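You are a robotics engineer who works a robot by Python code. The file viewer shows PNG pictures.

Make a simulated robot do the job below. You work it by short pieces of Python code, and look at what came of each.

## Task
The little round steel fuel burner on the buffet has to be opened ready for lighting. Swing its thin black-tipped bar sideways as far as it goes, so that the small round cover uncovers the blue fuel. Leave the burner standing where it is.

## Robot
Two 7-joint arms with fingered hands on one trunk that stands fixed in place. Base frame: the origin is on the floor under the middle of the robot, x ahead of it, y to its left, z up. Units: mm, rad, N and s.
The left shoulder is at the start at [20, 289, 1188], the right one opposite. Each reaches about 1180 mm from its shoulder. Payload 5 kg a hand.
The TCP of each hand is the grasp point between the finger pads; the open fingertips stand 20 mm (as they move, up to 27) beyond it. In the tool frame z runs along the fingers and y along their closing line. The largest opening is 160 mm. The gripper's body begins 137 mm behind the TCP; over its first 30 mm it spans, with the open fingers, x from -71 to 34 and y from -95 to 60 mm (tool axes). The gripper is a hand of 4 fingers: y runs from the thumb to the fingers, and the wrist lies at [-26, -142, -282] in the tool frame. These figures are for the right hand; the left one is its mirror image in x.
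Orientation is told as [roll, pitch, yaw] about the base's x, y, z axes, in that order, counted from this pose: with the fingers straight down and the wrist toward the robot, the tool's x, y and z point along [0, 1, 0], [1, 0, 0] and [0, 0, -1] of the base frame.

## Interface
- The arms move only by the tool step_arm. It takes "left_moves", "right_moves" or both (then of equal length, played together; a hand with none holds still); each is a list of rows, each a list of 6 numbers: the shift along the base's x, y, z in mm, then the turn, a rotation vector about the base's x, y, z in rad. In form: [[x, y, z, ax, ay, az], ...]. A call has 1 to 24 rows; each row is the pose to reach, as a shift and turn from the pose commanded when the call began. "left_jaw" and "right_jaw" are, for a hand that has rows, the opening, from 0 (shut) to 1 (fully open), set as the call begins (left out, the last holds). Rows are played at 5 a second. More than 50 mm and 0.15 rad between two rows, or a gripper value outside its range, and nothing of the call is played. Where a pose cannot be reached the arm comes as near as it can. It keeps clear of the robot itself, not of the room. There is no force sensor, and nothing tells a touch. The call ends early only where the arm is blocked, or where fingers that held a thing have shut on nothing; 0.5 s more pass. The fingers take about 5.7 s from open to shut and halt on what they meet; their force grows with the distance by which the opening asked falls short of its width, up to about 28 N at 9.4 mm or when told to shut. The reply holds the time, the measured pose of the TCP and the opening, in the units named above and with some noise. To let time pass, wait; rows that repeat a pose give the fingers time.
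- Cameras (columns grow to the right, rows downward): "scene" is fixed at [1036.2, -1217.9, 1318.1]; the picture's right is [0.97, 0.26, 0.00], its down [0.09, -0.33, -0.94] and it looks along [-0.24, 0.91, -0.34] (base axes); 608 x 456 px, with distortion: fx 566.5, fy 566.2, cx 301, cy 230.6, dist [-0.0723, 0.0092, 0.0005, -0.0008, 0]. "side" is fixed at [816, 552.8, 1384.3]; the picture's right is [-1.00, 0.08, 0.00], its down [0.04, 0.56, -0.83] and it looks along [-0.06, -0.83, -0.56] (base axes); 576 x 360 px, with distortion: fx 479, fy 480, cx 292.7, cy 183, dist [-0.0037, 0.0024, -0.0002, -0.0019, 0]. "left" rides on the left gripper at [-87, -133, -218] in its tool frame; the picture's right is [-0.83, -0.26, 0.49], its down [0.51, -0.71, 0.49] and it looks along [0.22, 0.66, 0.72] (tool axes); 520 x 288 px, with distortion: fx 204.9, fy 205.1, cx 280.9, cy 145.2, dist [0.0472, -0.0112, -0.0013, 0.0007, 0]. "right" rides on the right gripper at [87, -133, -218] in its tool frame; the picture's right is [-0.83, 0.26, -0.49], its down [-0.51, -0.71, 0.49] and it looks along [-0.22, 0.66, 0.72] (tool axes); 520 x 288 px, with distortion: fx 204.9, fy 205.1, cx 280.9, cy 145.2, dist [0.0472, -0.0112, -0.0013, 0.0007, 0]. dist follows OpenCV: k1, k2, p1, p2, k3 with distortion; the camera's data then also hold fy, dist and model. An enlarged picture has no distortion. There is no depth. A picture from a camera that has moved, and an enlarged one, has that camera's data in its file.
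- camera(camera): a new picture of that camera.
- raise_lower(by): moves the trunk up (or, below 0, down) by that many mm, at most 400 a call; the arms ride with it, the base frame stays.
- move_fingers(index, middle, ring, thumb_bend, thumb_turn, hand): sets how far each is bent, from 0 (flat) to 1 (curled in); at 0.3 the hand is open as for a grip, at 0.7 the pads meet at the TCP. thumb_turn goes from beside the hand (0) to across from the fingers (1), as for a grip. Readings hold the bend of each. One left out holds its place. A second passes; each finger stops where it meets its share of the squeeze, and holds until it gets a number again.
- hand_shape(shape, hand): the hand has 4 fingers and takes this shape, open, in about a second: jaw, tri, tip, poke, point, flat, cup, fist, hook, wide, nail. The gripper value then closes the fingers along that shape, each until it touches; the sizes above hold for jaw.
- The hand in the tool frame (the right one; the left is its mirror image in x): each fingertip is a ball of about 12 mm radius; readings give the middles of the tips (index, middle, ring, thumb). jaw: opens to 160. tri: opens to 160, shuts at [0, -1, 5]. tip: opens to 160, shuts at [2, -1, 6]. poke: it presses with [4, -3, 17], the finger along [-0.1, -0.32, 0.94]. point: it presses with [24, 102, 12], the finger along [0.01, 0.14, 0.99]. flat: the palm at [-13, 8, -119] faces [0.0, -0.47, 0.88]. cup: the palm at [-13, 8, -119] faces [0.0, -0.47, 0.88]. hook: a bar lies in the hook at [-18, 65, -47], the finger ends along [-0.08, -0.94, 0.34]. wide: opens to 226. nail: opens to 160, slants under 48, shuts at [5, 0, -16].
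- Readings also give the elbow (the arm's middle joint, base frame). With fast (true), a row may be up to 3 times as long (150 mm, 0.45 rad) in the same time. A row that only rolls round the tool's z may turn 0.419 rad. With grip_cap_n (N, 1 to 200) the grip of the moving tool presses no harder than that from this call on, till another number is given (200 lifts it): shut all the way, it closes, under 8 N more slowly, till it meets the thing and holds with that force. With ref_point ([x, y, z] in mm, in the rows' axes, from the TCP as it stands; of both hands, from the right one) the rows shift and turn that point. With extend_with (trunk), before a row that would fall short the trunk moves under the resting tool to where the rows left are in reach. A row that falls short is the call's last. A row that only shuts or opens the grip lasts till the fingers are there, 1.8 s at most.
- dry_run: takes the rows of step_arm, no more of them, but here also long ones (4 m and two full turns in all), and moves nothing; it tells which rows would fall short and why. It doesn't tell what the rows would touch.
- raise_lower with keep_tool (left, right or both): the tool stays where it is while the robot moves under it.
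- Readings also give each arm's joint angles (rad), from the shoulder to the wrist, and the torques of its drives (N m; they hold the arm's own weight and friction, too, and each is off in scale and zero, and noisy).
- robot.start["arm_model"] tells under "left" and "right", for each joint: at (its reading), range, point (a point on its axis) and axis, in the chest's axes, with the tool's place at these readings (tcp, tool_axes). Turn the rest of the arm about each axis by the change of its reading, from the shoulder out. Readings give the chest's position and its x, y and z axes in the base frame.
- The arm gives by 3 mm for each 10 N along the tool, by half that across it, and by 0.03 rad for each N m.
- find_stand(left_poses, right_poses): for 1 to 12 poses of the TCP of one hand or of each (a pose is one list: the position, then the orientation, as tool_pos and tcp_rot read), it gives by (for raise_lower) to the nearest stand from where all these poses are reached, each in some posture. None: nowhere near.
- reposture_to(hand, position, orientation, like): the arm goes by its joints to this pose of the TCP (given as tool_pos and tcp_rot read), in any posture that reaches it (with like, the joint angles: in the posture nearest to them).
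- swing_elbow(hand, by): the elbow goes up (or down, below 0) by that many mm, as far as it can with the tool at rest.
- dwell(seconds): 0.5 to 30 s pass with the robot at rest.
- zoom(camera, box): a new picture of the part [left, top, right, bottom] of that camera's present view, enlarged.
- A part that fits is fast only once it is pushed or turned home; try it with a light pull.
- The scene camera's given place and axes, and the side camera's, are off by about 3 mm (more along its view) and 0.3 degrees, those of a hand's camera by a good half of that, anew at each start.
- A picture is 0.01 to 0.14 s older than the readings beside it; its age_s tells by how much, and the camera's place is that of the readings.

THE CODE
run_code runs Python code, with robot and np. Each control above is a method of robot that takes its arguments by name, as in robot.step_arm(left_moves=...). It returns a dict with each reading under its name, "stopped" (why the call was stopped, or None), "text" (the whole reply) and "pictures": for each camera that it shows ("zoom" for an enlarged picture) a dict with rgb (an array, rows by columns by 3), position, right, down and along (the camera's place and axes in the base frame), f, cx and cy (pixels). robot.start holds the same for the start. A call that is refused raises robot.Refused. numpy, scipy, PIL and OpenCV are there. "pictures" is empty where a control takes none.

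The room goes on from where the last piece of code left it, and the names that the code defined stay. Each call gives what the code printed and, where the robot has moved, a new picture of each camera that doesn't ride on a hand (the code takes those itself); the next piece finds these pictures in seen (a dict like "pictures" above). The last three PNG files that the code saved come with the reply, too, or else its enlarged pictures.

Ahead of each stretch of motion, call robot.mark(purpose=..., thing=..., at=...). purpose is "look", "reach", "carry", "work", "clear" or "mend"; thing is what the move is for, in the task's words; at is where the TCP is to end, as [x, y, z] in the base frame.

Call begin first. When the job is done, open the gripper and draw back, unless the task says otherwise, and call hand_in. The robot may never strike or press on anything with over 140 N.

Request:
begin()

```text
The code runs in /workdir/runs/start0.
time: 0.0
left_tool_pos: [578.1, 162.4, 935.6]
left_tcp_rot: [0.004, 0.002, -0.002]
left_opening: 159.4
left_shape: jaw
left_bend: [0.3, 0.3, 0.3, 0.3, 0.97]
left_fingertips: [[-10.7, 91.4, 5.0], [19.1, 91.2, 6.6], [48.2, 93.1, 0.0], [-0.6, -92.8, 3.6]]
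left_joint angles: [2.738, -0.148, 0.19, 2.285, 0.431, 0.222, -0.199]
left_joint torques: [34.98, 7.99, -0.45, -16.06, -0.15, 3.68, 0.21]
left_elbow: [225.7, 214.7, 1584.4]
right_tool_pos: [545.6, -392.9, 959.9]
right_tcp_rot: [0.002, 0.001, 0.001]
right_opening: 159.5
right_shape: jaw
right_bend: [0.3, 0.3, 0.3, 0.3, 0.97]
right_fingertips: [[11.1, 90.7, 5.4], [-19.5, 92.3, 6.7], [-48.4, 92.9, -0.1], [-0.3, -92.8, 3.3]]
right_joint angles: [2.864, 0.25, -0.243, 2.337, -0.321, 0.152, -0.026]
right_joint torques: [27.54, -11.04, 4.01, -10.31, -0.17, 3.87, 0.21]
right_elbow: [169.4, -409.4, 1593.2]
trunk travel left (down, up): [-190.0, 500.0]
chest position: [7.3, -2.0, 1187.2]
chest axes: [[1.0, 0.0002, -0.0057], [-0.0002, 1.0, 0.0016], [0.0057, -0.0016, 1.0]]
at 0 s; pictures: scene, side
```

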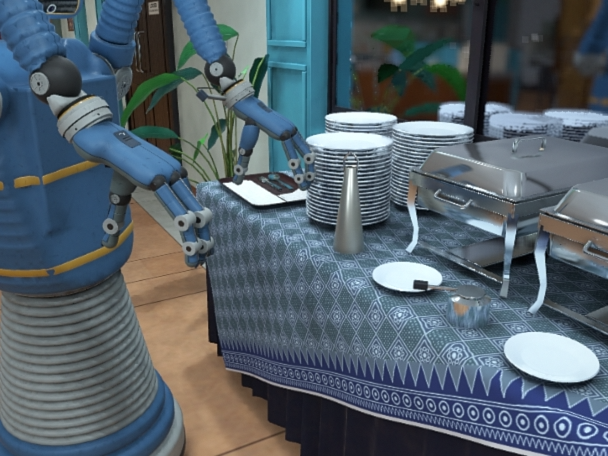

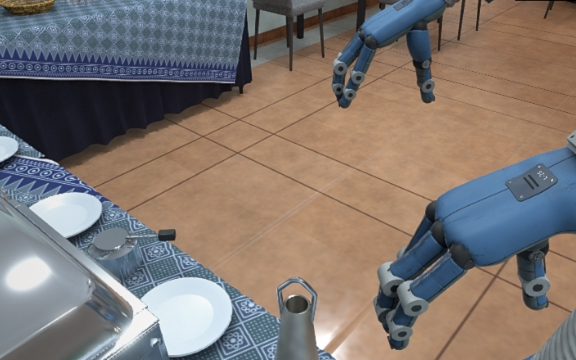

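```python
from PIL import Image
import json
print(robot.start.keys())
print(robot.start['arm_model'])
z1=robot.zoom(camera='scene',box=[400,260,510,342])['pictures']['zoom']
z2=robot.zoom(camera='side',box=[80,215,192,285])['pictures']['zoom']
for z in (z1,z2):
    print({k:(v if k!='rgb' else v.shape) for k,v in z.items()})
Image.fromarray(z1['rgb']).save('z1.png');Image.fromarray(z2['rgb']).save('z2.png')
```

```text
dict_keys(['stopped', 'text', 'time', 'left_tool_pos', 'left_tcp_rot', 'left_opening', 'left_shape', 'left_bend', 'left_fingertips', 'left_joint angles', 'left_joint torques', 'left_elbow', 'right_tool_pos', 'right_tcp_rot', 'right_opening', 'right_shape', 'right_bend', 'right_fingertips', 'right_joint angles', 'right_joint torques', 'right_elbow', 'trunk travel left (down, up)', 'chest position', 'chest axes', 'pictures', 'arm_model'])
{'left': {'at': [2.73755, -0.1487, 0.19007, 2.28533, 0.43092, 0.22183, -0.19862], 'range': [[-1.15192, 2.96706], [-0.40143, 2.56563], [-2.56563, 2.56563], [0.03491, 2.51327], [-2.86234, 2.86234], [-2.00713, 2.00713], [-3.00197, 3.00197]], 'point': [[13.2, 210.2, 0.7], [13.2, 291.0, 0.5], [64.6, 271.3, 122.9], [215.7, 219.0, 394.2], [302.1, 204.9, 289.4], [421.2, 192.1, 35.5], [454.7, 192.0, -8.1]], 'axis': [[0.0, -1.0, 0.0016], [-0.9217, 0.0006, 0.3879], [-0.3836, 0.1466, -0.9118], [0.2305, 0.9713, 0.0592], [-0.4242, 0.0456, 0.9044], [0.1564, -0.98, 0.1227], [-0.61, 0.0019, 0.7924]], 'slides': [False, False, False, False, False, False, False], 'tcp': [566.5, 165.0, -244.9], 'tool_axes': [[0.0, 1.0, -0.0024], [0.9999, 0.0001, 0.0103], [0.0103, -0.0024, -0.9999]]}, 'right': {'at': [2.86461, 0.24993, -0.2426, 2.33682, -0.32079, 0.15272, -0.02618], 'range': [[-1.15192, 2.96706], [-0.40143, 2.56563], [-2.56563, 2.56563], [0.03491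, 2.51327], [-2.86234, 2.86234], [-2.00713, 2.00713], [-3.00197, 3.00197]], 'point': [[13.2, -206.3, 1.3], [13.2, -287.1, 1.5], [48.0, -320.1, 126.8], [161.1, -405.1, 408.1], [253.4, -416.5, 308.2], [388.9, -415.9, 62.3], [422.4, -416.0, 18.7]], 'axis': [[0.0, -1.0, 0.0016], [0.9634, -0.0004, -0.2679], [0.2596, -0.2457, 0.9339], [0.2958, 0.9408, 0.1653], [0.4826, 0.0022, -0.8758], [-0.0207, -0.9997, -0.0139], [0.6101, -0.0016, -0.7923]], 'slides': [False, False, False, False, False, False, False], 'tcp': [534.3, -390.1, -218.2], 'tool_axes': [[-0.0001, 1.0, -0.0021], [0.9999, 0.0001, 0.0104], [0.0104, -0.0021, -0.9999]]}}
{'position': array([ 1036.2, -1217.9,  1318.1]), 'right': array([0.9663, 0.2575, 0.    ]), 'down': array([ 0.087 , -0.3266, -0.9411]), 'along': array([-0.2423,  0.9094, -0.338 ]), 'f': 3058.9, 'cx': -536.3, 'cy': -157.1, 'age_s': 0.099, 'rgb': (454, 608, 3)}
{'position': array([ 816. ,  552.8, 1384.3]), 'right': array([-0.9972,  0.0753,  0.    ]), 'down': array([ 0.0421,  0.5572, -0.8293]), 'along': array([-0.0624, -0.8269, -0.5588]), 'f': 2459.8, 'cx': 1091.3, 'cy': -164.2, 'age_s': 0.085, 'rgb': (358, 576, 3)}
at 0 s; pictures: z1.png, z2.png
```

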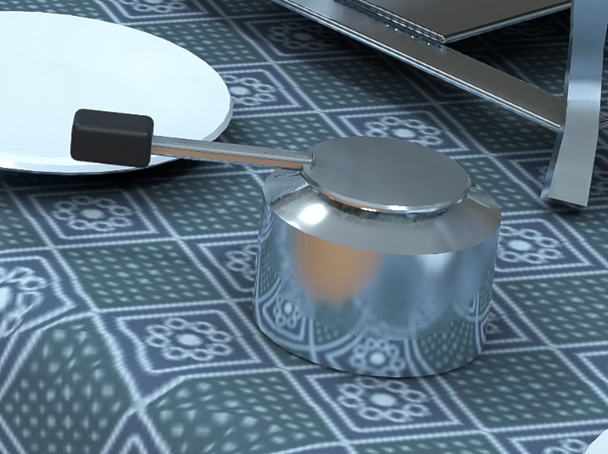

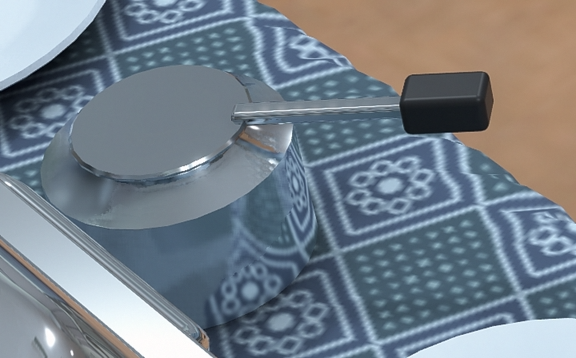

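```python
import cv2
def ray(z,u,v):
    d=z['along']+z['right']*(u-z['cx'])/z['f']+z['down']*(v-z['cy'])/z['f']
    return np.array(z['position']),d/np.linalg.norm(d)
def tri(*rs):
    A=np.zeros((3,3));b=np.zeros(3)
    for p,d in rs:
        M=np.eye(3)-np.outer(d,d);A+=M;b+=M@p
    x=np.linalg.solve(A,b)
    return x,[round(float(np.linalg.norm(np.cross(x-p,d))),1) for p,d in rs]
def proj(z,P):
    P=np.array(P,float)-z['position']
    w=P@z['along']
    return np.stack([z['cx']+z['f']*(P@z['right'])/w, z['cy']+z['f']*(P@z['down'])/w],-1)
def onz(z,u,v,h):
    p,d=ray(z,u,v);return p+d*(h-p[2])/d[2]
print('cover',tri(ray(z1,386,172),ray(z2,159,120)))
print('tip',tri(ray(z1,111,138),ray(z2,447,102)))
print('bar root',tri(ray(z1,312,158),ray(z2,235,110)))
print('bar/tip',tri(ray(z1,152,146),ray(z2,402,104)))
def big(z,name,box=None,s=2):
    im=Image.fromarray(z['rgb'])
    if box: im=im.crop(box)
    im.resize((im.width*s,im.height*s),Image.LANCZOS).save(name)
z3=robot.zoom(camera='scene',box=[440,278,496,320])['pictures']['zoom']
z4=robot.zoom(camera='side',box=[84,222,148,262])['pictures']['zoom']
big(z3,'z3.png');big(z4,'z4.png')
```

```text
cover (array([1098.65522746, -134.61701856,  816.56270931]), [4.3, 4.3])
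tip (array([ 997.80208702, -133.61834495,  818.50126205]), [4.3, 4.3])
bar root (array([1071.77210878, -134.67518724,  819.20434868]), [4.3, 4.3])
bar/tip (array([1013.5517146 , -134.90961169,  817.59671876]), [3.9, 3.9])
at 0 s; pictures: z3.png, z4.png
```

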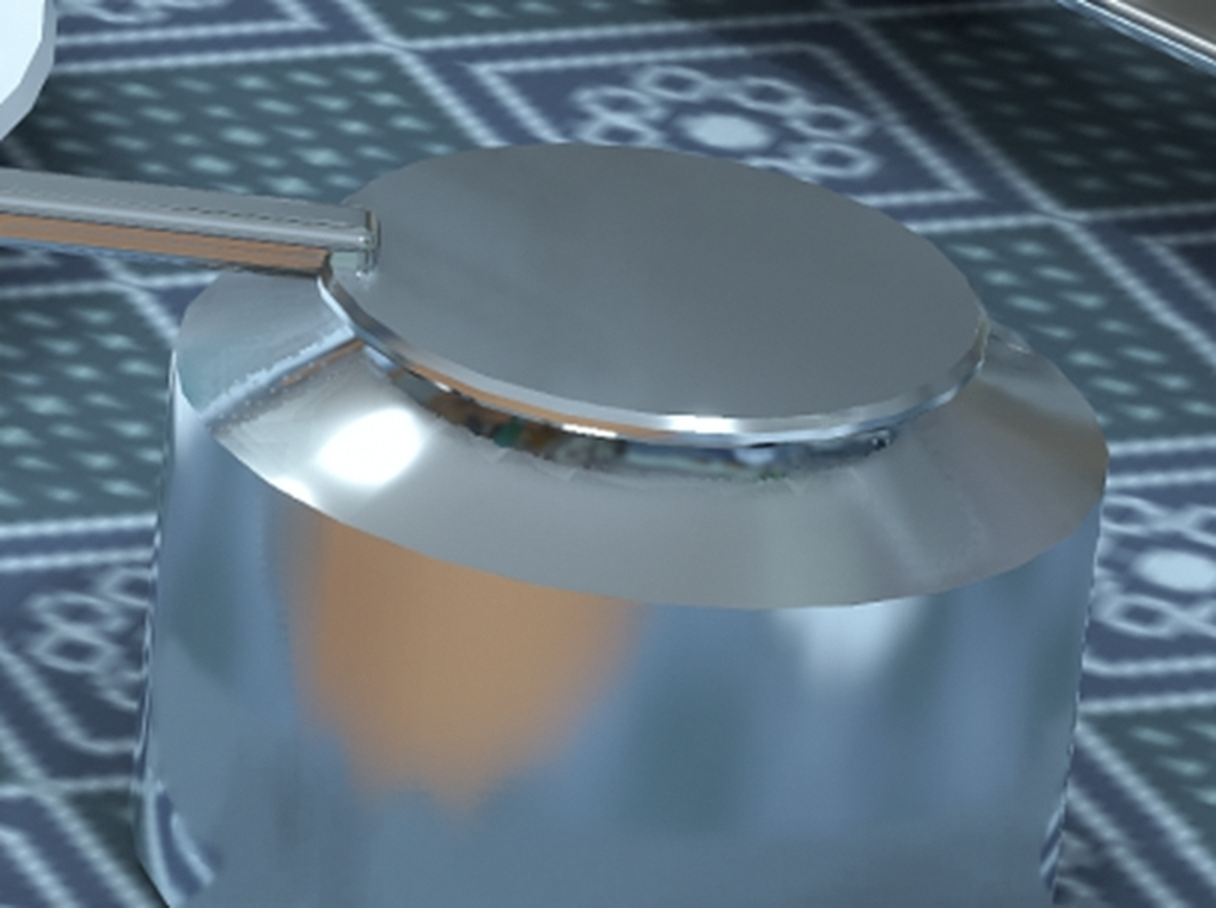

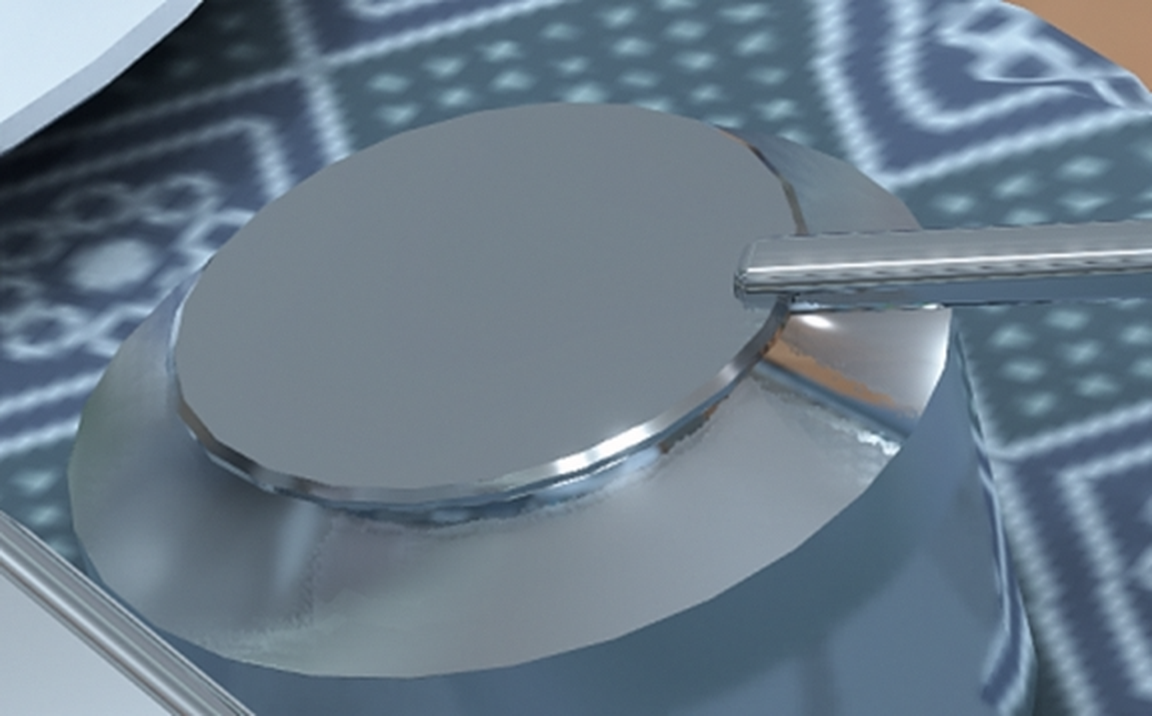

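```python
cl=robot.camera(camera='left')['pictures']['left'];cr=robot.camera(camera='right')['pictures']['right']
for z in (cl,cr): print({k:(v if k!='rgb' else v.shape) for k,v in z.items()})
Image.fromarray(np.vstack([cl['rgb'],cr['rgb']])).resize((1040,1152),Image.LANCZOS).save('h.png')
z5=robot.zoom(camera='scene',box=[308,130,608,400])['pictures']['zoom']
z6=robot.zoom(camera='side',box=[0,140,352,360])['pictures']['zoom']
big(z5,'z5.png');big(z6,'z6.png')
```

```text
{'position': array([ 443. ,   75.3, 1154. ]), 'right': array([-0.259 , -0.8343, -0.4867]), 'down': array([-0.7104,  0.506 , -0.4892]), 'along': array([ 0.6543,  0.219 , -0.7238]), 'f': 204.9, 'cx': 280.9, 'cy': 145.2, 'fy': 205.1, 'dist': array([ 0.0472, -0.0112, -0.0013,  0.0007,  0.    ]), 'model': 'radial', 'age_s': 0.045, 'rgb': (288, 520, 3)}
{'position': array([ 413.9, -307.1, 1178.5]), 'right': array([ 0.2605, -0.835 ,  0.4848]), 'down': array([-0.7093, -0.5061, -0.4907]), 'along': array([ 0.655 , -0.2161, -0.724 ]), 'f': 204.9, 'cx': 280.9, 'cy': 145.2, 'fy': 205.1, 'dist': array([ 0.0472, -0.0112, -0.0013,  0.0007,  0.    ]), 'model': 'radial', 'age_s': 0.029, 'rgb': (288, 520, 3)}
at 0 s; pictures: h.png, z5.png, z6.png
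```

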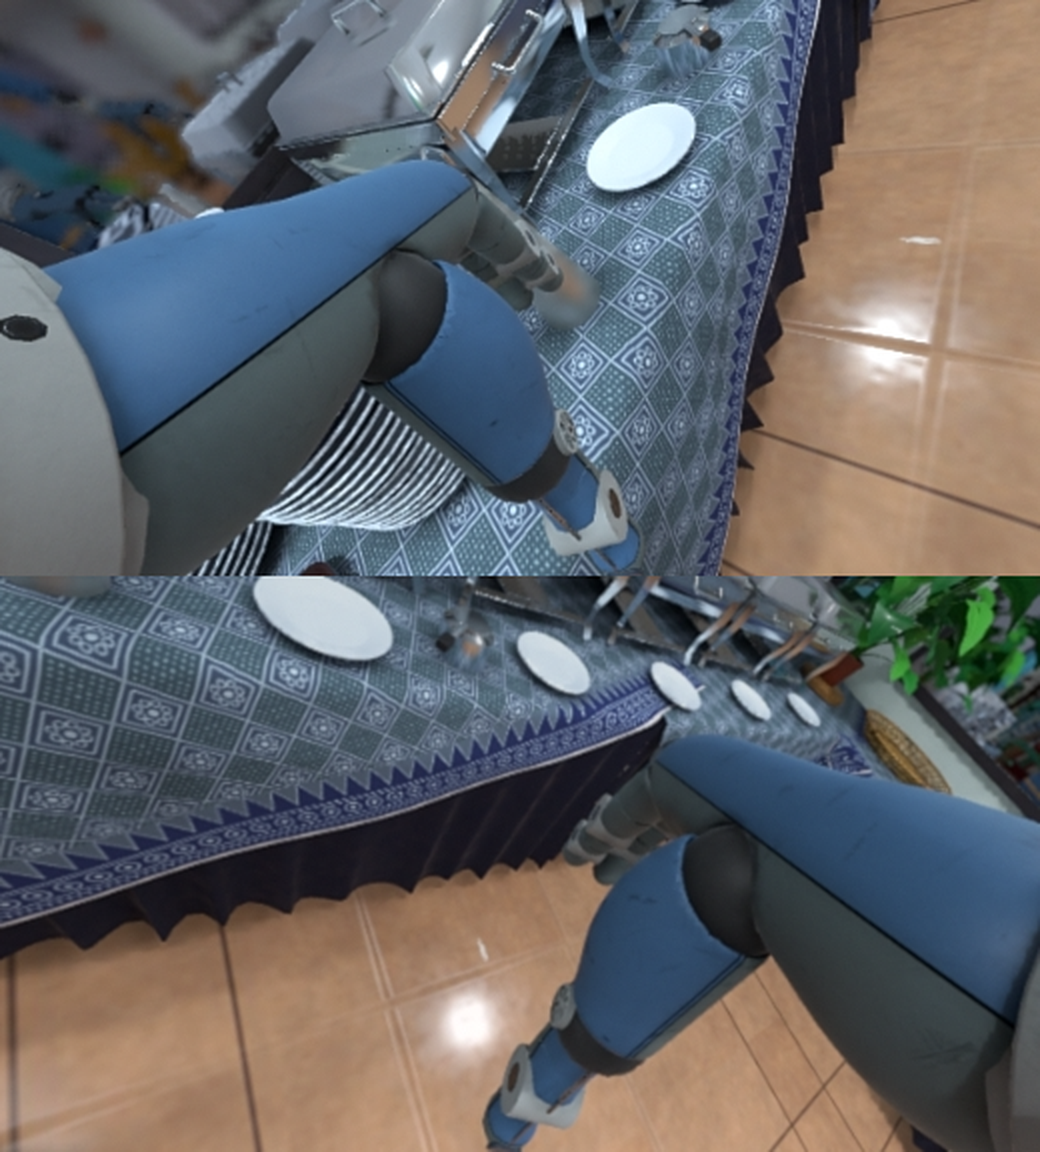

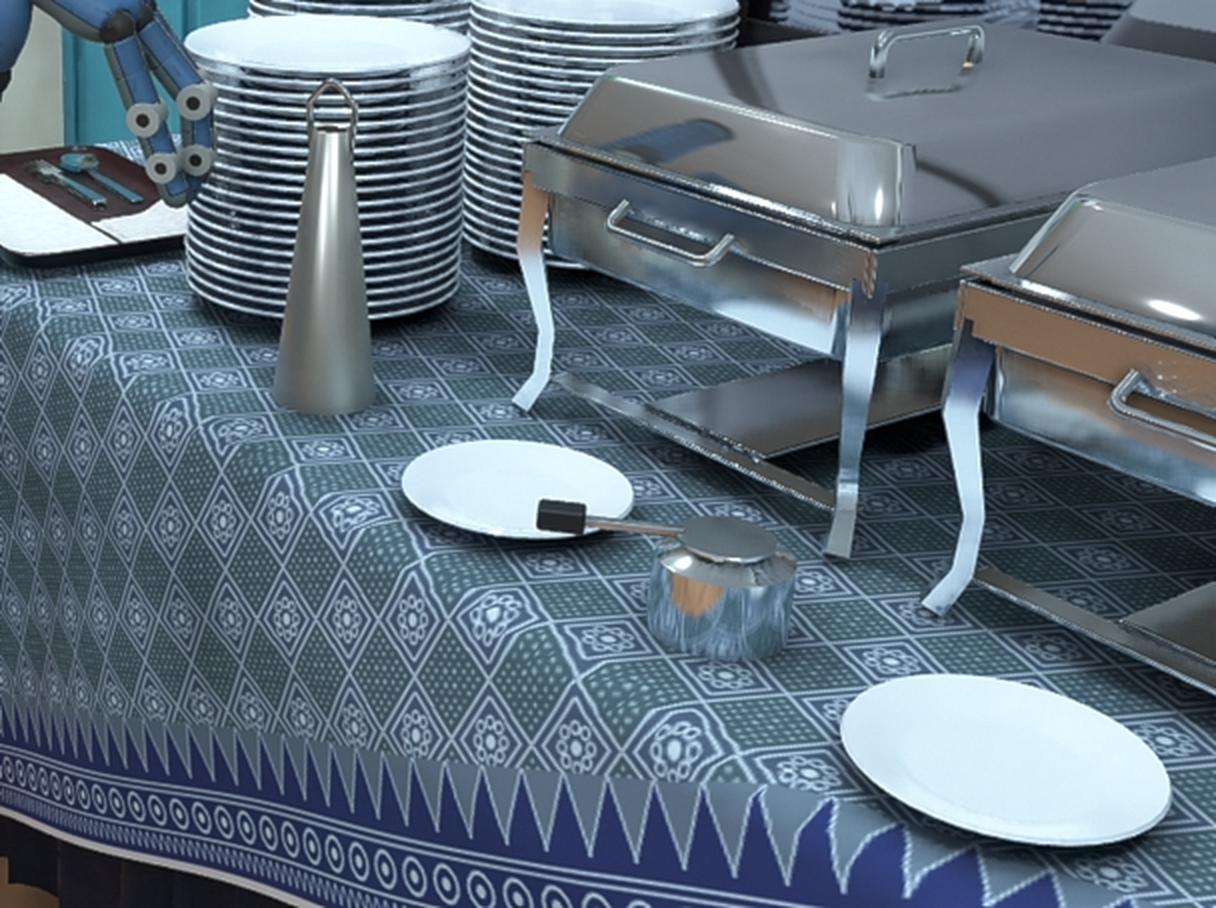

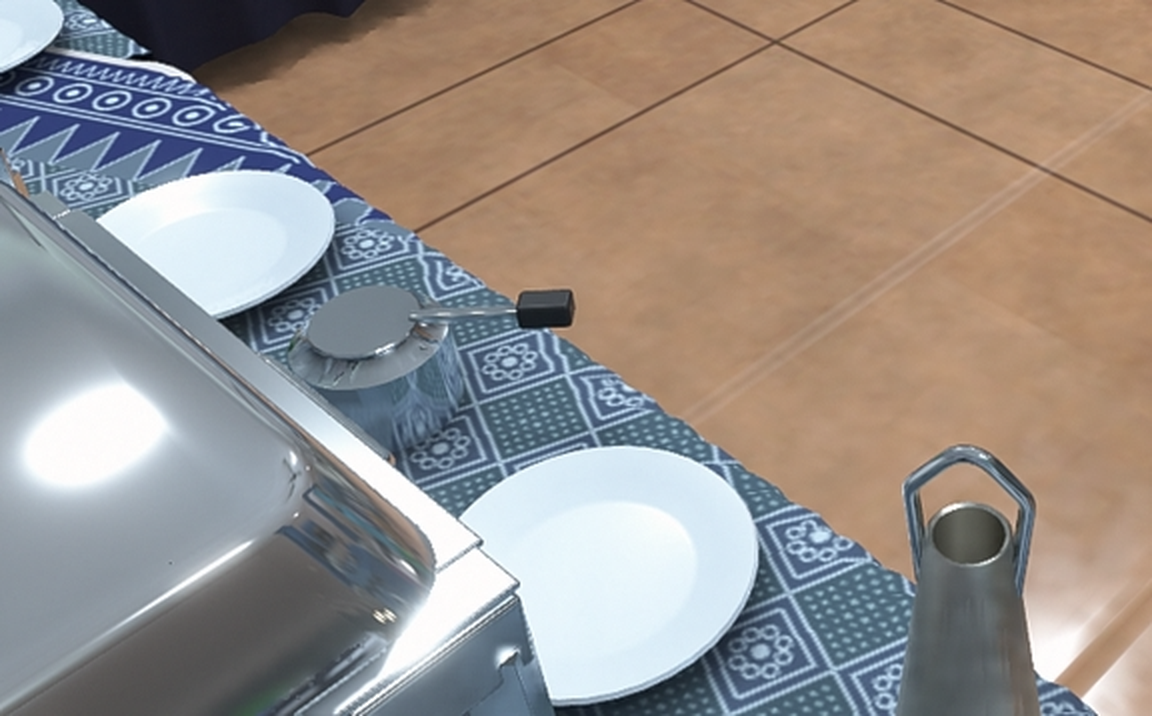

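```python
def T(a,b): return tri(ray(z5,a[0]/2,a[1]/2),ray(z6,b[0]/2,b[1]/2))
np.set_printoptions(precision=1,suppress=True)
print('plate L',T((517,487),(600,572)))
print('plate R',T((1004,756),(205,245)))
print('cone top',T((331,128),(969,532)))
print('cone loop',T((331,82),(968,450)))
print('chafer corner',T((527,143),(518,584)))
for h in (745,750,755):
    print(h,'burner front bottom',onz(z1,385,377,h),'cone',onz(z5,324/2,395/2,h))
for n,p in dict(leg1=(524,405),leg2=(838,555),leg3=(935,610)).items(): print(n,onz(z5,p[0]/2,p[1]/2,750))
for p in [(200,85),(420,240),(680,420),(900,575)]: print('edge',onz(z6,p[0]/2,p[1]/2,750))
for p in [(527,143),(875,250),(962,275)]: print('chafer rim',onz(z5,p[0]/2,p[1]/2,965))
z7=robot.zoom(camera='left',box=[315,0,375,45])['pictures']['zoom']
z8=robot.zoom(camera='right',box=[205,8,265,53])['pictures']['zoom']
big(z7,'z7.png');big(z8,'z8.png')
```

```text
plate L (array([959.3,  14.9, 769.7]), [6.1, 6.1])
plate R (array([1241.9, -275.4,  770.2]), [6.0, 6.0])
cone top (array([788.3, 193.7, 981.7]), [4.2, 4.2])
cone loop (array([ 788.1,  192.1, 1018.5]), [3.6, 3.6])
chafer corner (array([939. , 198.4, 976.2]), [5.5, 5.5])
745 burner front bottom [1109.1 -156.9  745. ] cone [788.8 220.6 745. ]
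750 burner front bottom [1108.5 -166.2  750. ] cone [790.9 208.  750. ]
755 burner front bottom [1107.9 -175.5  755. ] cone [793.1 195.5 755. ]
leg1 [954.2 228.3 750. ]
leg2 [1184.5    4.4  750. ]
leg3 [1239.2  -62.8  750. ]
edge [1316.5 -504.3  750. ]
edge [1108.  -293.9  750. ]
edge [ 924.2 -110.8  750. ]
edge [803.5  11.2 750. ]
chafer rim [941.  249.9 965. ]
chafer rim [1183.    13.6  965. ]
chafer rim [1230.6  -28.6  965. ]
at 0 s; pictures: z7.png, z8.png
```

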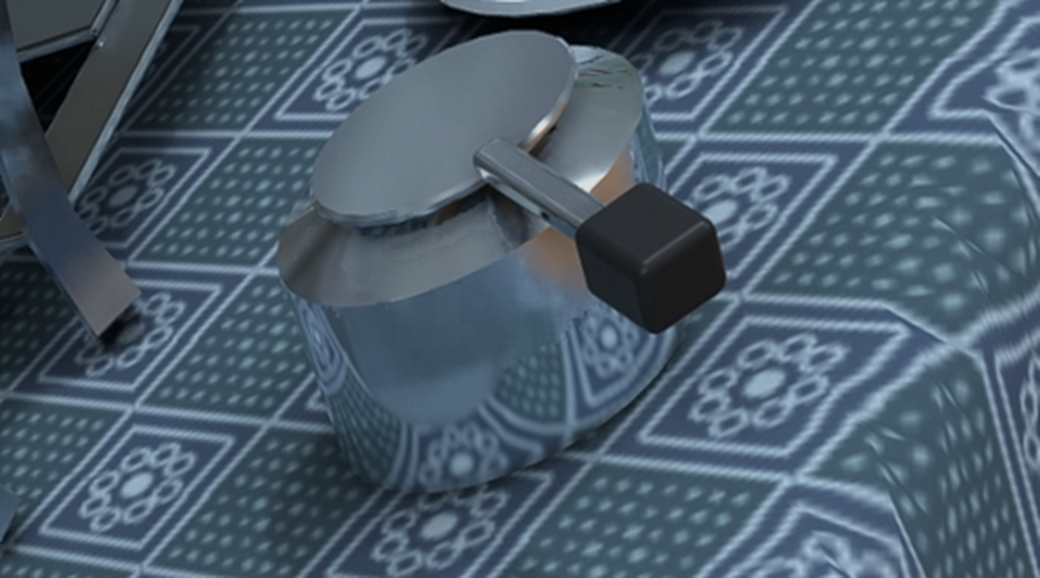

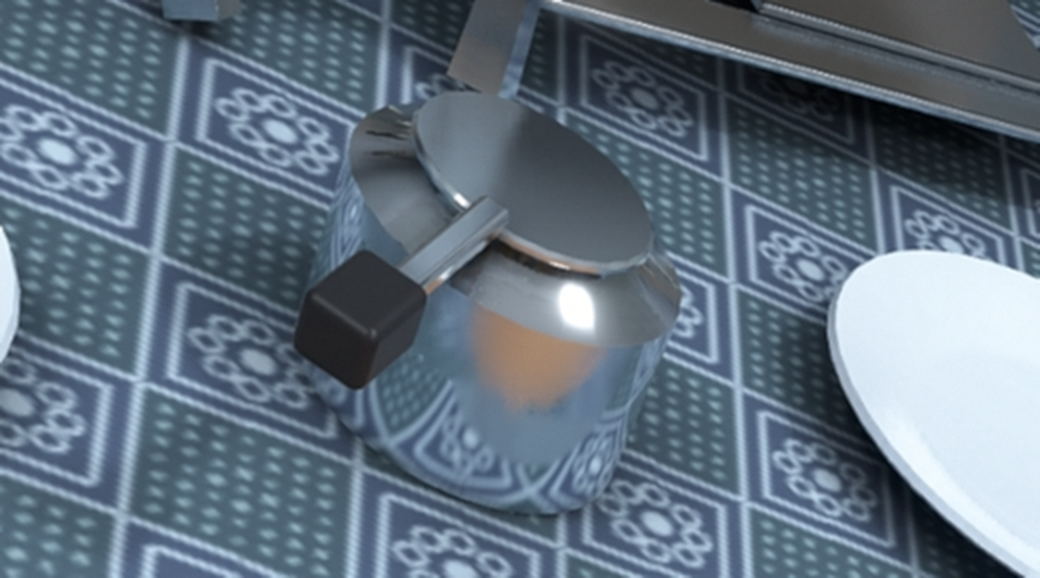

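```python
print('cover',tri(ray(z1,386,172),ray(z2,159,120),ray(z7,444/2,123/2),ray(z8,534/2,178/2)))
print('tip',tri(ray(z1,111,138),ray(z2,447,102),ray(z7,650/2,256/2),ray(z8,361/2,318/2)))
print('root',tri(ray(z1,312,155),ray(z2,235,108),ray(z7,486/2,146/2),ray(z8,498/2,204/2)))
# sizes from side view on plane
for n,p in dict(tipA=(405,78),tipB=(486,72),tipC=(490,100),tipD=(404,103)).items(): print(n,onz(z2,*p,827))
print('cover ends',onz(z4,176/2,370/2,817),onz(z4,803/2,235/2,817))
print('shoulder ends',onz(z4,70/2,480/2,805),onz(z4,950/2,320/2,805))
from scipy.spatial.transform import Rotation as Rot
R0=np.array([[0,1,0],[1,0,0],[0,0,-1.]]).T
def Rm(rpy): return Rot.from_euler('xyz',rpy).as_matrix()@R0
ball=np.array([4,-3,17.])-12*np.array([-0.1,-0.32,0.94])
for pitch in (-0.45,-0.55,-0.65):
  for P in ([998,-108,818],[1060,-240,818],[1110,-265,818],[1150,-265,818],[1110,-5,818]):
    rpy=[0,pitch,0]
    t=np.array(P)-Rm(rpy)@ball
    r=robot.find_stand(right_poses=[list(t)+rpy])
    print(pitch,P,r['text'][:200])
print(Rm([0,-0.5,0]))
```

```text
cover (array([1097.3, -134.3,  815.8]), [5.8, 2.9, 4.4, 3.4])
tip (array([ 996.8, -134.1,  817.8]), [5.4, 3.1, 3.4, 2.0])
root (array([1070.6, -134.2,  819.3]), [5.6, 3.2, 3.4, 2.1])
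tipA [1007.4 -137.3  827. ]
tipB [ 979.3 -138.5  827. ]
tipC [ 975.9 -122.9  827. ]
tipD [1005.6 -123.5  827. ]
cover ends [1121.5 -123.5  817. ] [1063.5 -139.9  817. ]
shoulder ends [1134.1 -121.5  805. ] [1051.  -139.7  805. ]
-0.45 [998, -108, 818] by: -100.0
-0.45 [1060, -240, 818] by: -100.0
-0.45 [1110, -265, 818] by: None
-0.45 [1150, -265, 818] by: None
-0.45 [1110, -5, 818] by: None
-0.55 [998, -108, 818] by: -100.0
-0.55 [1060, -240, 818] by: -100.0
-0.55 [1110, -265, 818] by: None
-0.55 [1150, -265, 818] by: None
-0.55 [1110, -5, 818] by: None
-0.65 [998, -108, 818] by: -100.0
-0.65 [1060, -240, 818] by: -100.0
-0.65 [1110, -265, 818] by: -100.0
-0.65 [1150, -265, 818] by: None
-0.65 [1110, -5, 818] by: None
[[ 0.   0.9  0.5]
 [ 1.   0.   0. ]
 [ 0.   0.5 -0.9]]
at 0 s; pictures: scene, side
```

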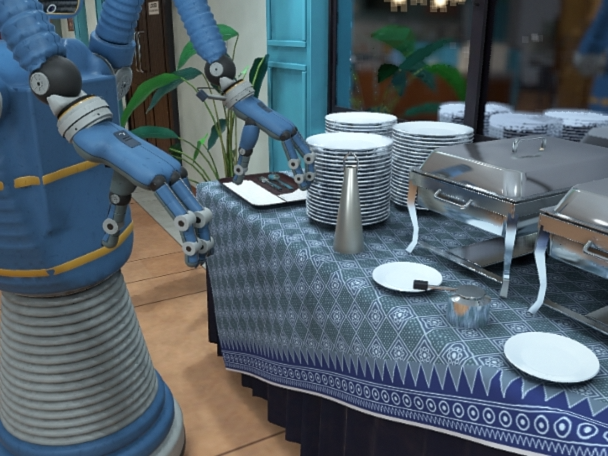

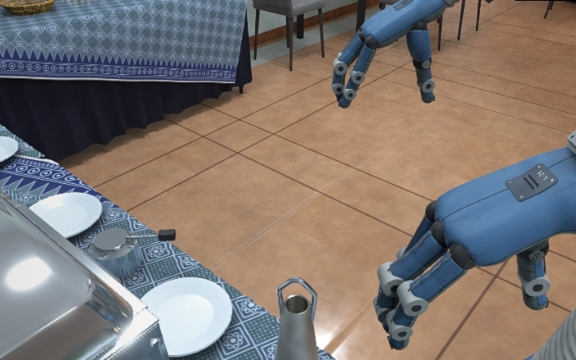

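```python
np.set_printoptions(precision=2,suppress=True)
ball=np.array([24,100.3,0.1])
rpy=[0,-0.42,0]
for P in ([996,-100,816],[1060,-240,816],[1110,-265,816],[1150,-265,816],[1050,-60,816],[1110,-5,816]):
    t=np.array(P)-Rm(rpy)@ball
    print(P,t,robot.find_stand(right_poses=[list(t)+rpy])['text'])
t=np.array([996,-100,816])-Rm(rpy)@ball
robot.mark(purpose='reach',thing="the burner's black-tipped bar",at=[float(v) for v in t])
st=robot.hand_shape(shape='point',hand='right')
print(st['text'])
d=t-np.array(st['right_tool_pos'])
print(robot.dry_run(right_moves=[list(d)+[0,-0.42,0],list(d+[60,-130,0])+[0,-0.42,0],list(d+[114,-165,0])+[0,-0.42,0],list(d+[154,-165,0])+[0,-0.42,0]])['text'])
a=robot.zoom(camera='scene',box=[50,110,270,290])['pictures']['zoom']
b=robot.zoom(camera='side',box=[300,0,480,120])['pictures']['zoom']
```

```text
[996, -100, 816] [ 904.38 -124.    775.19] by: 0.0
[1060, -240, 816] [ 968.38 -264.    775.19] by: -100.0
[1110, -265, 816] [1018.38 -289.    775.19] by: -100.0
[1150, -265, 816] [1058.38 -289.    775.19] by: -100.0
[1050, -60, 816] [958.38 -84.   775.19] by: -100.0
[1110, -5, 816] [1018.38  -29.    775.19] by: -100.0
time: 1.6
left_tool_pos: [577.7, 162.0, 935.3]
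left_tcp_rot: [0.004, 0.002, -0.002]
left_opening: 159.4
left_shape: jaw
left_bend: [0.3, 0.3, 0.3, 0.3, 0.97]
left_fingertips: [[-10.7, 91.4, 5.0], [19.1, 91.2, 6.6], [48.2, 93.1, 0.0], [-0.6, -92.8, 3.6]]
left_joint angles: [2.737, -0.15, 0.19, 2.285, 0.433, 0.22, -0.199]
left_joint torques: [33.62, 8.57, -0.89, -15.49, -0.19, 3.77, 0.23]
left_elbow: [225.5, 216.3, 1582.2]
right_tool_pos: [545.1, -394.5, 962.0]
right_tcp_rot: [0.001, 0.003, 0.001]
right_opening: 0.0
right_shape: point
right_bend: [0.26, 0.98, 0.97, 0.99, 0.61]
right_fingertips: [[23.5, 103.6, -1.6], [-16.8, -12.0, -86.4], [-44.7, -17.2, -90.6], [30.5, 52.2, -42.9]]
right_joint angles: [2.866, 0.248, -0.243, 2.335, -0.321, 0.147, -0.026]
right_joint torques: [26.36, -9.64, 3.18, -10.38, -0.18, 4.04, 0.28]
right_elbow: [169.7, -408.0, 1593.3]
trunk travel left (down, up): [-190.0, 500.0]
chest position: [7.1, -2.0, 1187.2]
chest axes: [[1.0, 0.0, -0.0056], [0.0, 1.0, 0.0016], [0.0056, -0.0016, 1.0]]
every row is in reach
right fingertips at the last pose, as now bent (base frame): [[1152.0, -263.0, 820.0], [1011.0, -304.0, 850.0], [1005.0, -332.0, 852.0], [1087.0, -256.0, 836.0]]
at 2 s; pictures: scene, side, 036_zoom.png, 037_zoom.png
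```

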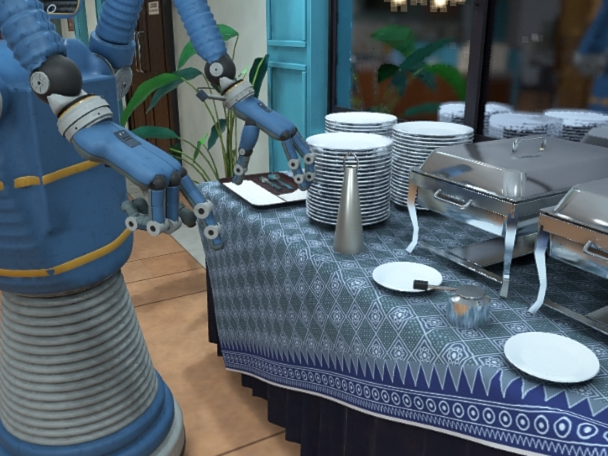

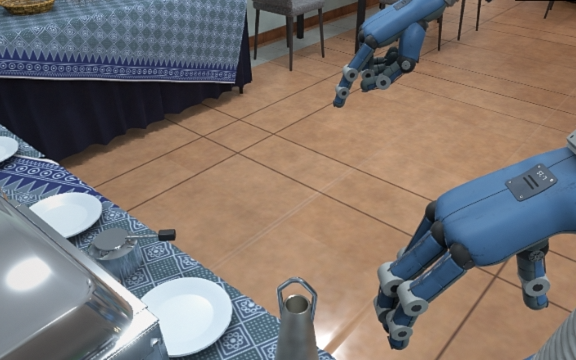

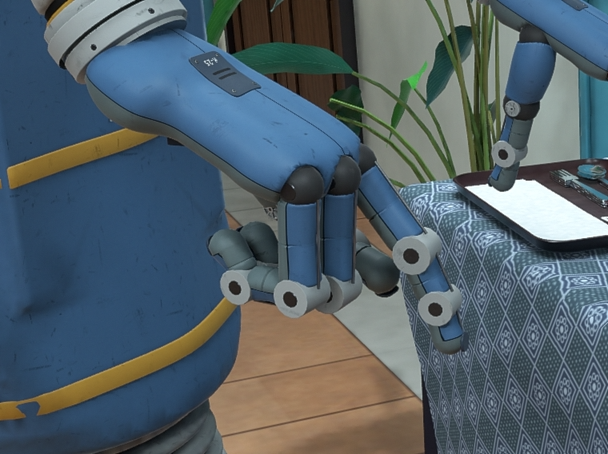

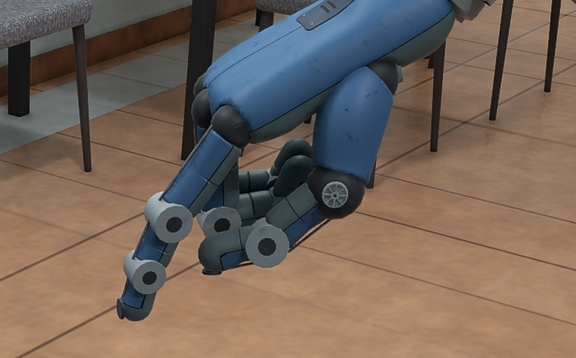

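```python
ball=np.array([23.5,103.6,-1.6])
cmdP=np.array(st['right_tool_pos']);cmdR=Rm([0,0,0])
def ballpos(s): return np.array(s['right_tool_pos'])+Rm(s['right_tcp_rot'])@np.array(s['right_fingertips'][0])
def rows_for(path):
    rows=[]
    for P,rpy in path:
        R=Rm(rpy);t=np.array(P)-R@ball
        rows.append([float(v) for v in list(t-cmdP)+list(Rot.from_matrix(R@cmdR.T).as_rotvec())])
    return rows,t,R
def go(path,purpose,thing="the burner's black-tipped bar",**kw):
    global cmdP,cmdR,st
    rows,t,R=rows_for(path)
    robot.mark(purpose=purpose,thing=thing,at=[float(v) for v in t])
    st=robot.step_arm(right_moves=rows,**kw)
    cmdP,cmdR=t,R
    print('stopped',st['stopped'],'tcp',st['right_tool_pos'],st['right_tcp_rot'],'cmd',t,'ball',ballpos(st),st['right_fingertips'][0],'chest',st['chest position'])
B=[cmdP+cmdR@ball,np.array([800,-250,940.]),np.array([940,-98,880.]),np.array([994,-100,817.])]
path=[]
N=17
for i in range(1,N+1):
    u=i/N;s=u*u*(3-2*u)
    P=(1-s)**3*B[0]+3*(1-s)**2*s*B[1]+3*(1-s)*s*s*B[2]+s**3*B[3]
    path.append((P,[0,-0.42*s,0]))
rows,_,_=rows_for(path)
print(np.linalg.norm(np.diff(np.array([[0]*6]+rows)[:,:3],axis=0),axis=1))
print(robot.dry_run(right_moves=rows)['text'])
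go(path,'reach')
print(st['text'])
def look(rbox=None):
    a=robot.zoom(camera='scene',box=[400,255,520,345])['pictures']['zoom']
    b=robot.zoom(camera='side',box=[70,205,206,290])['pictures']['zoom']
    c=robot.camera(camera='right')['pictures']['right']
    u,v=proj(c,[1065,-134,800])
    u=float(np.clip(u,55,465));v=float(np.clip(v,31,257))
    d=robot.zoom(camera='right',box=rbox or [u-55,v-30.5,u+55,v+30.5])['pictures']['zoom']
    big(a,'a.png');big(b,'b.png');big(d,'d.png')
    return a,b,d,c
L0=look()
```

```text
[ 5.92 16.84 26.42 34.55 41.05 45.66 48.15 48.43 46.54 42.78 37.59 31.59
 25.37 19.4  13.82  8.45  2.92]
every row is in reach
right fingertips at the last pose, as now bent (base frame): [[993.0, -97.0, 818.0], [853.0, -138.0, 848.0], [847.0, -166.0, 850.0], [929.0, -90.0, 834.0]]
stopped None tcp [900.3, -120.7, 774.5] [0.004, -0.42, -0.004] cmd [ 900.06 -123.5   773.3 ] ball [991.88 -96.77 816.12] [24.3, 100.5, -0.6] chest [8.1, -0.4, 1187.9]
time: 6.2
left_tool_pos: [576.3, 162.4, 936.3]
left_tcp_rot: [0.002, 0.002, -0.002]
left_opening: 159.4
left_shape: jaw
left_bend: [0.3, 0.3, 0.3, 0.3, 0.97]
left_fingertips: [[-10.7, 91.4, 5.0], [19.1, 91.2, 6.6], [48.2, 93.1, 0.0], [-0.6, -92.8, 3.6]]
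left_joint angles: [2.745, -0.152, 0.192, 2.29, 0.433, 0.22, -0.197]
left_joint torques: [33.47, 8.24, -0.49, -15.64, -0.23, 3.79, 0.35]
left_elbow: [224.8, 214.7, 1580.7]
right_tool_pos: [900.3, -120.7, 774.5]
right_tcp_rot: [0.004, -0.42, -0.004]
right_opening: 0.0
right_shape: point
right_bend: [0.28, 1.0, 1.0, 0.99, 0.87]
right_fingertips: [[24.3, 100.5, -0.6], [-17.3, -11.6, -90.7], [-45.0, -15.3, -97.8], [30.1, 48.2, -41.9]]
right_joint angles: [1.986, -0.218, 0.073, 1.503, 0.337, 0.614, -0.145]
right_joint torques: [49.69, 4.62, -0.26, -12.53, -0.47, 5.14, 0.41]
right_elbow: [431.4, -188.6, 1330.6]
right joints allow a turn about the tool's z of: [1.92, -0.873]
trunk travel left (down, up): [-190.0, 500.0]
chest position: [8.1, -0.4, 1187.9]
chest axes: [[1.0, 0.0, -0.0077], [0.0, 1.0, -0.0003], [0.0077, 0.0003, 1.0]]
at 6 s; pictures: scene, side, a.png, b.png, d.png
```

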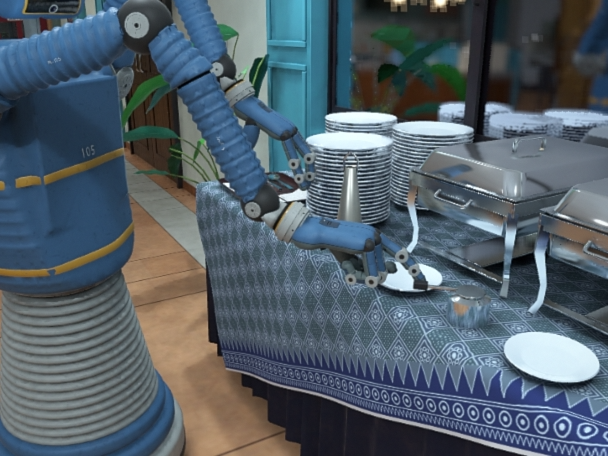

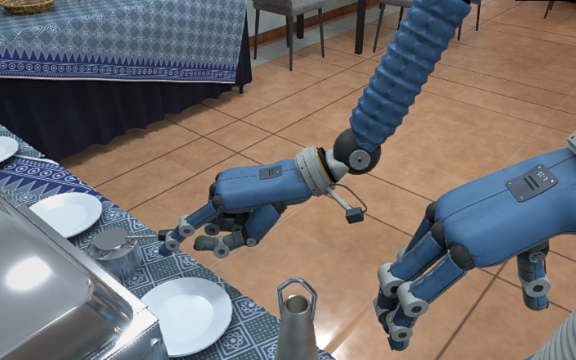

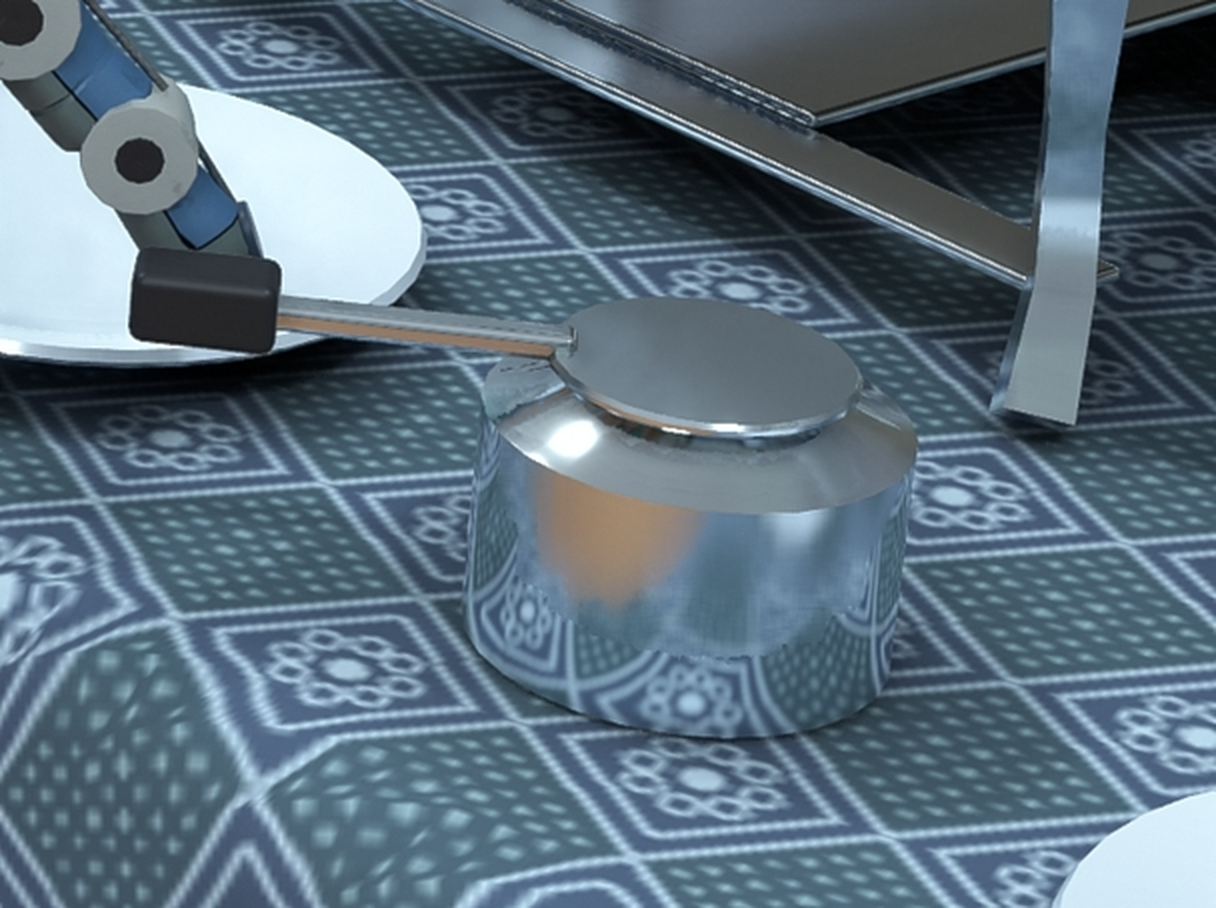

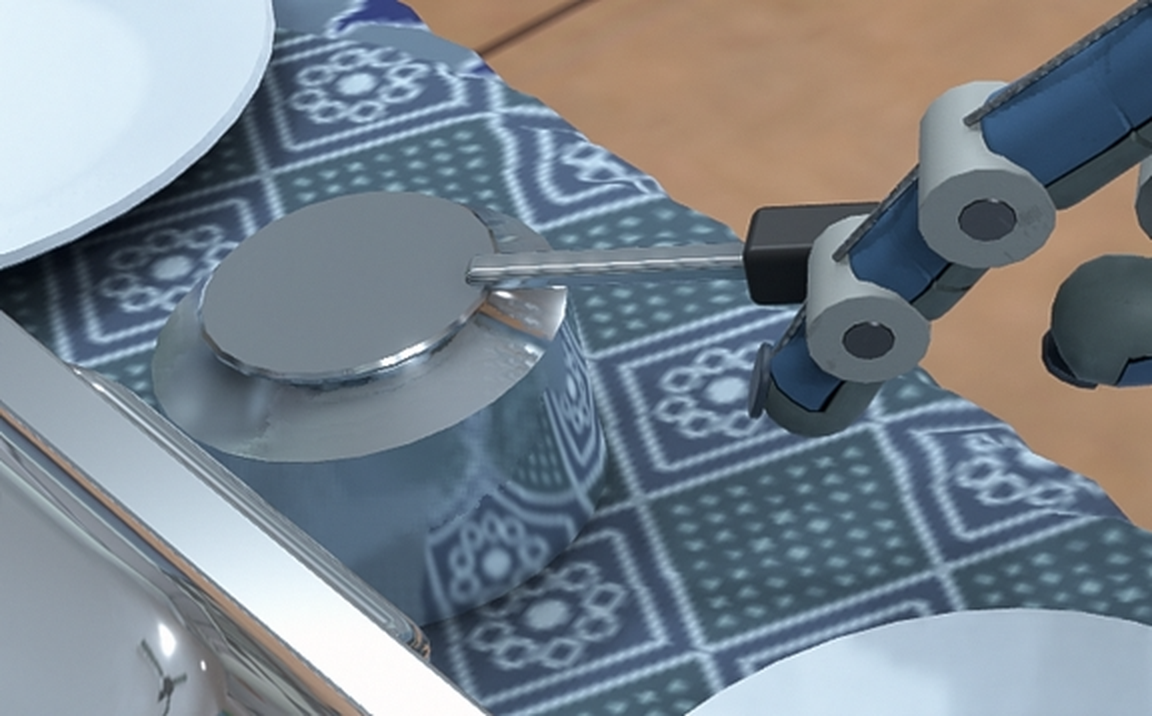

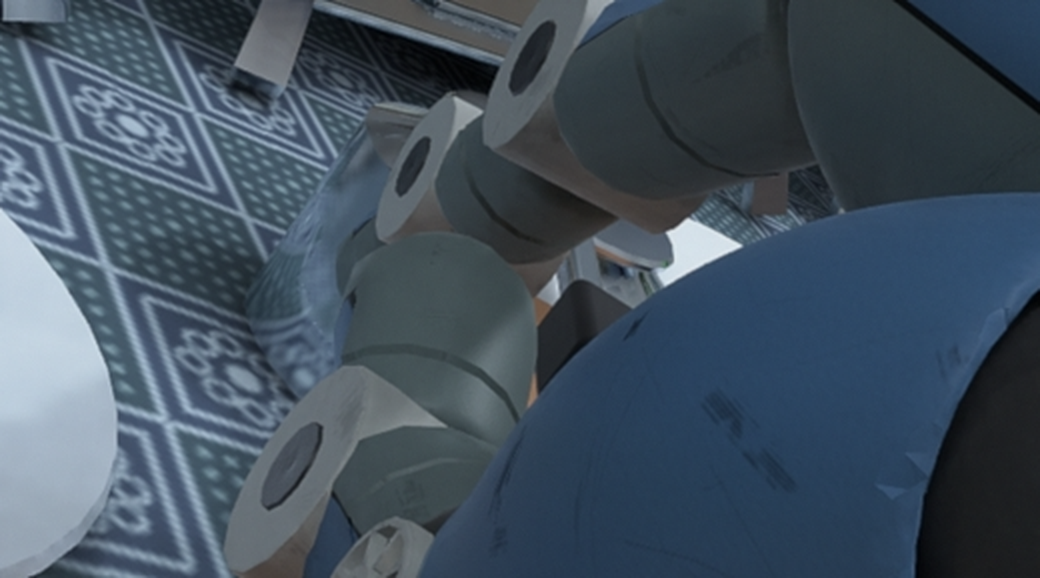

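```python
a,b,d,c=L0
print(tri(ray(a,203/2,247/2),ray(b,820/2,385/2)), ballpos(st))
print(proj(a,ballpos(st))*2,proj(b,ballpos(st))*2)
print('dip',tri(ray(a,139/2,160/2),ray(b,868/2,340/2)))
print('tip',tri(ray(a,205/2,300/2),ray(b,816/2,253/2)))
```

```text
(array([994.64, -96.5 , 813.49]), [5.3, 5.3]) [991.88 -96.77 816.12]
[165.68 237.28] [805.02 374.05]
dip (array([980.66, -90.74, 829.94]), [4.3, 4.3])
tip (array([ 998.48, -133.46,  818.47]), [3.9, 3.9])
at 6 s; pictures: none, as the robot has not moved
```

```python
path=[([995.5,-106,818.5],[0,-0.42,0]),([997,-113,820],[0,-0.42,0]),([997,-118,820],[0,-0.42,0]),([997,-122,820],[0,-0.42,0]),([997,-126,820],[0,-0.42,0]),([997,-129,820],[0,-0.42,0])]
go(path,'work')
def look():
    a=robot.zoom(camera='scene',box=[400,255,520,345])['pictures']['zoom']
    b=robot.zoom(camera='side',box=[70,205,206,290])['pictures']['zoom']
    big(a,'a.png');big(b,'b.png')
    o=[]
    for n,r in ((a,L0[0]),(b,L0[1])):
        g=cv2.cvtColor(n['rgb'],cv2.COLOR_RGB2GRAY);g0=cv2.cvtColor(r['rgb'],cv2.COLOR_RGB2GRAY)
        o.append(np.dstack([g,g0,g0])[:,:576])
    im=Image.fromarray(np.vstack([o[0][80:400],o[1][40:330]]));im.resize((im.width*2,im.height*2),Image.LANCZOS).save('diff.png')
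    return a,b
L1=look()
```

```text
stopped None tcp [903.2, -149.6, 778.2] [0.004, -0.42, -0.004] cmd [ 903.06 -152.5   776.3 ] ball [ 994.78 -125.67  819.82] [24.3, 100.5, -0.6] chest [8.2, -0.8, 1187.9]
at 8 s; pictures: scene, side, a.png, b.png, diff.png
```

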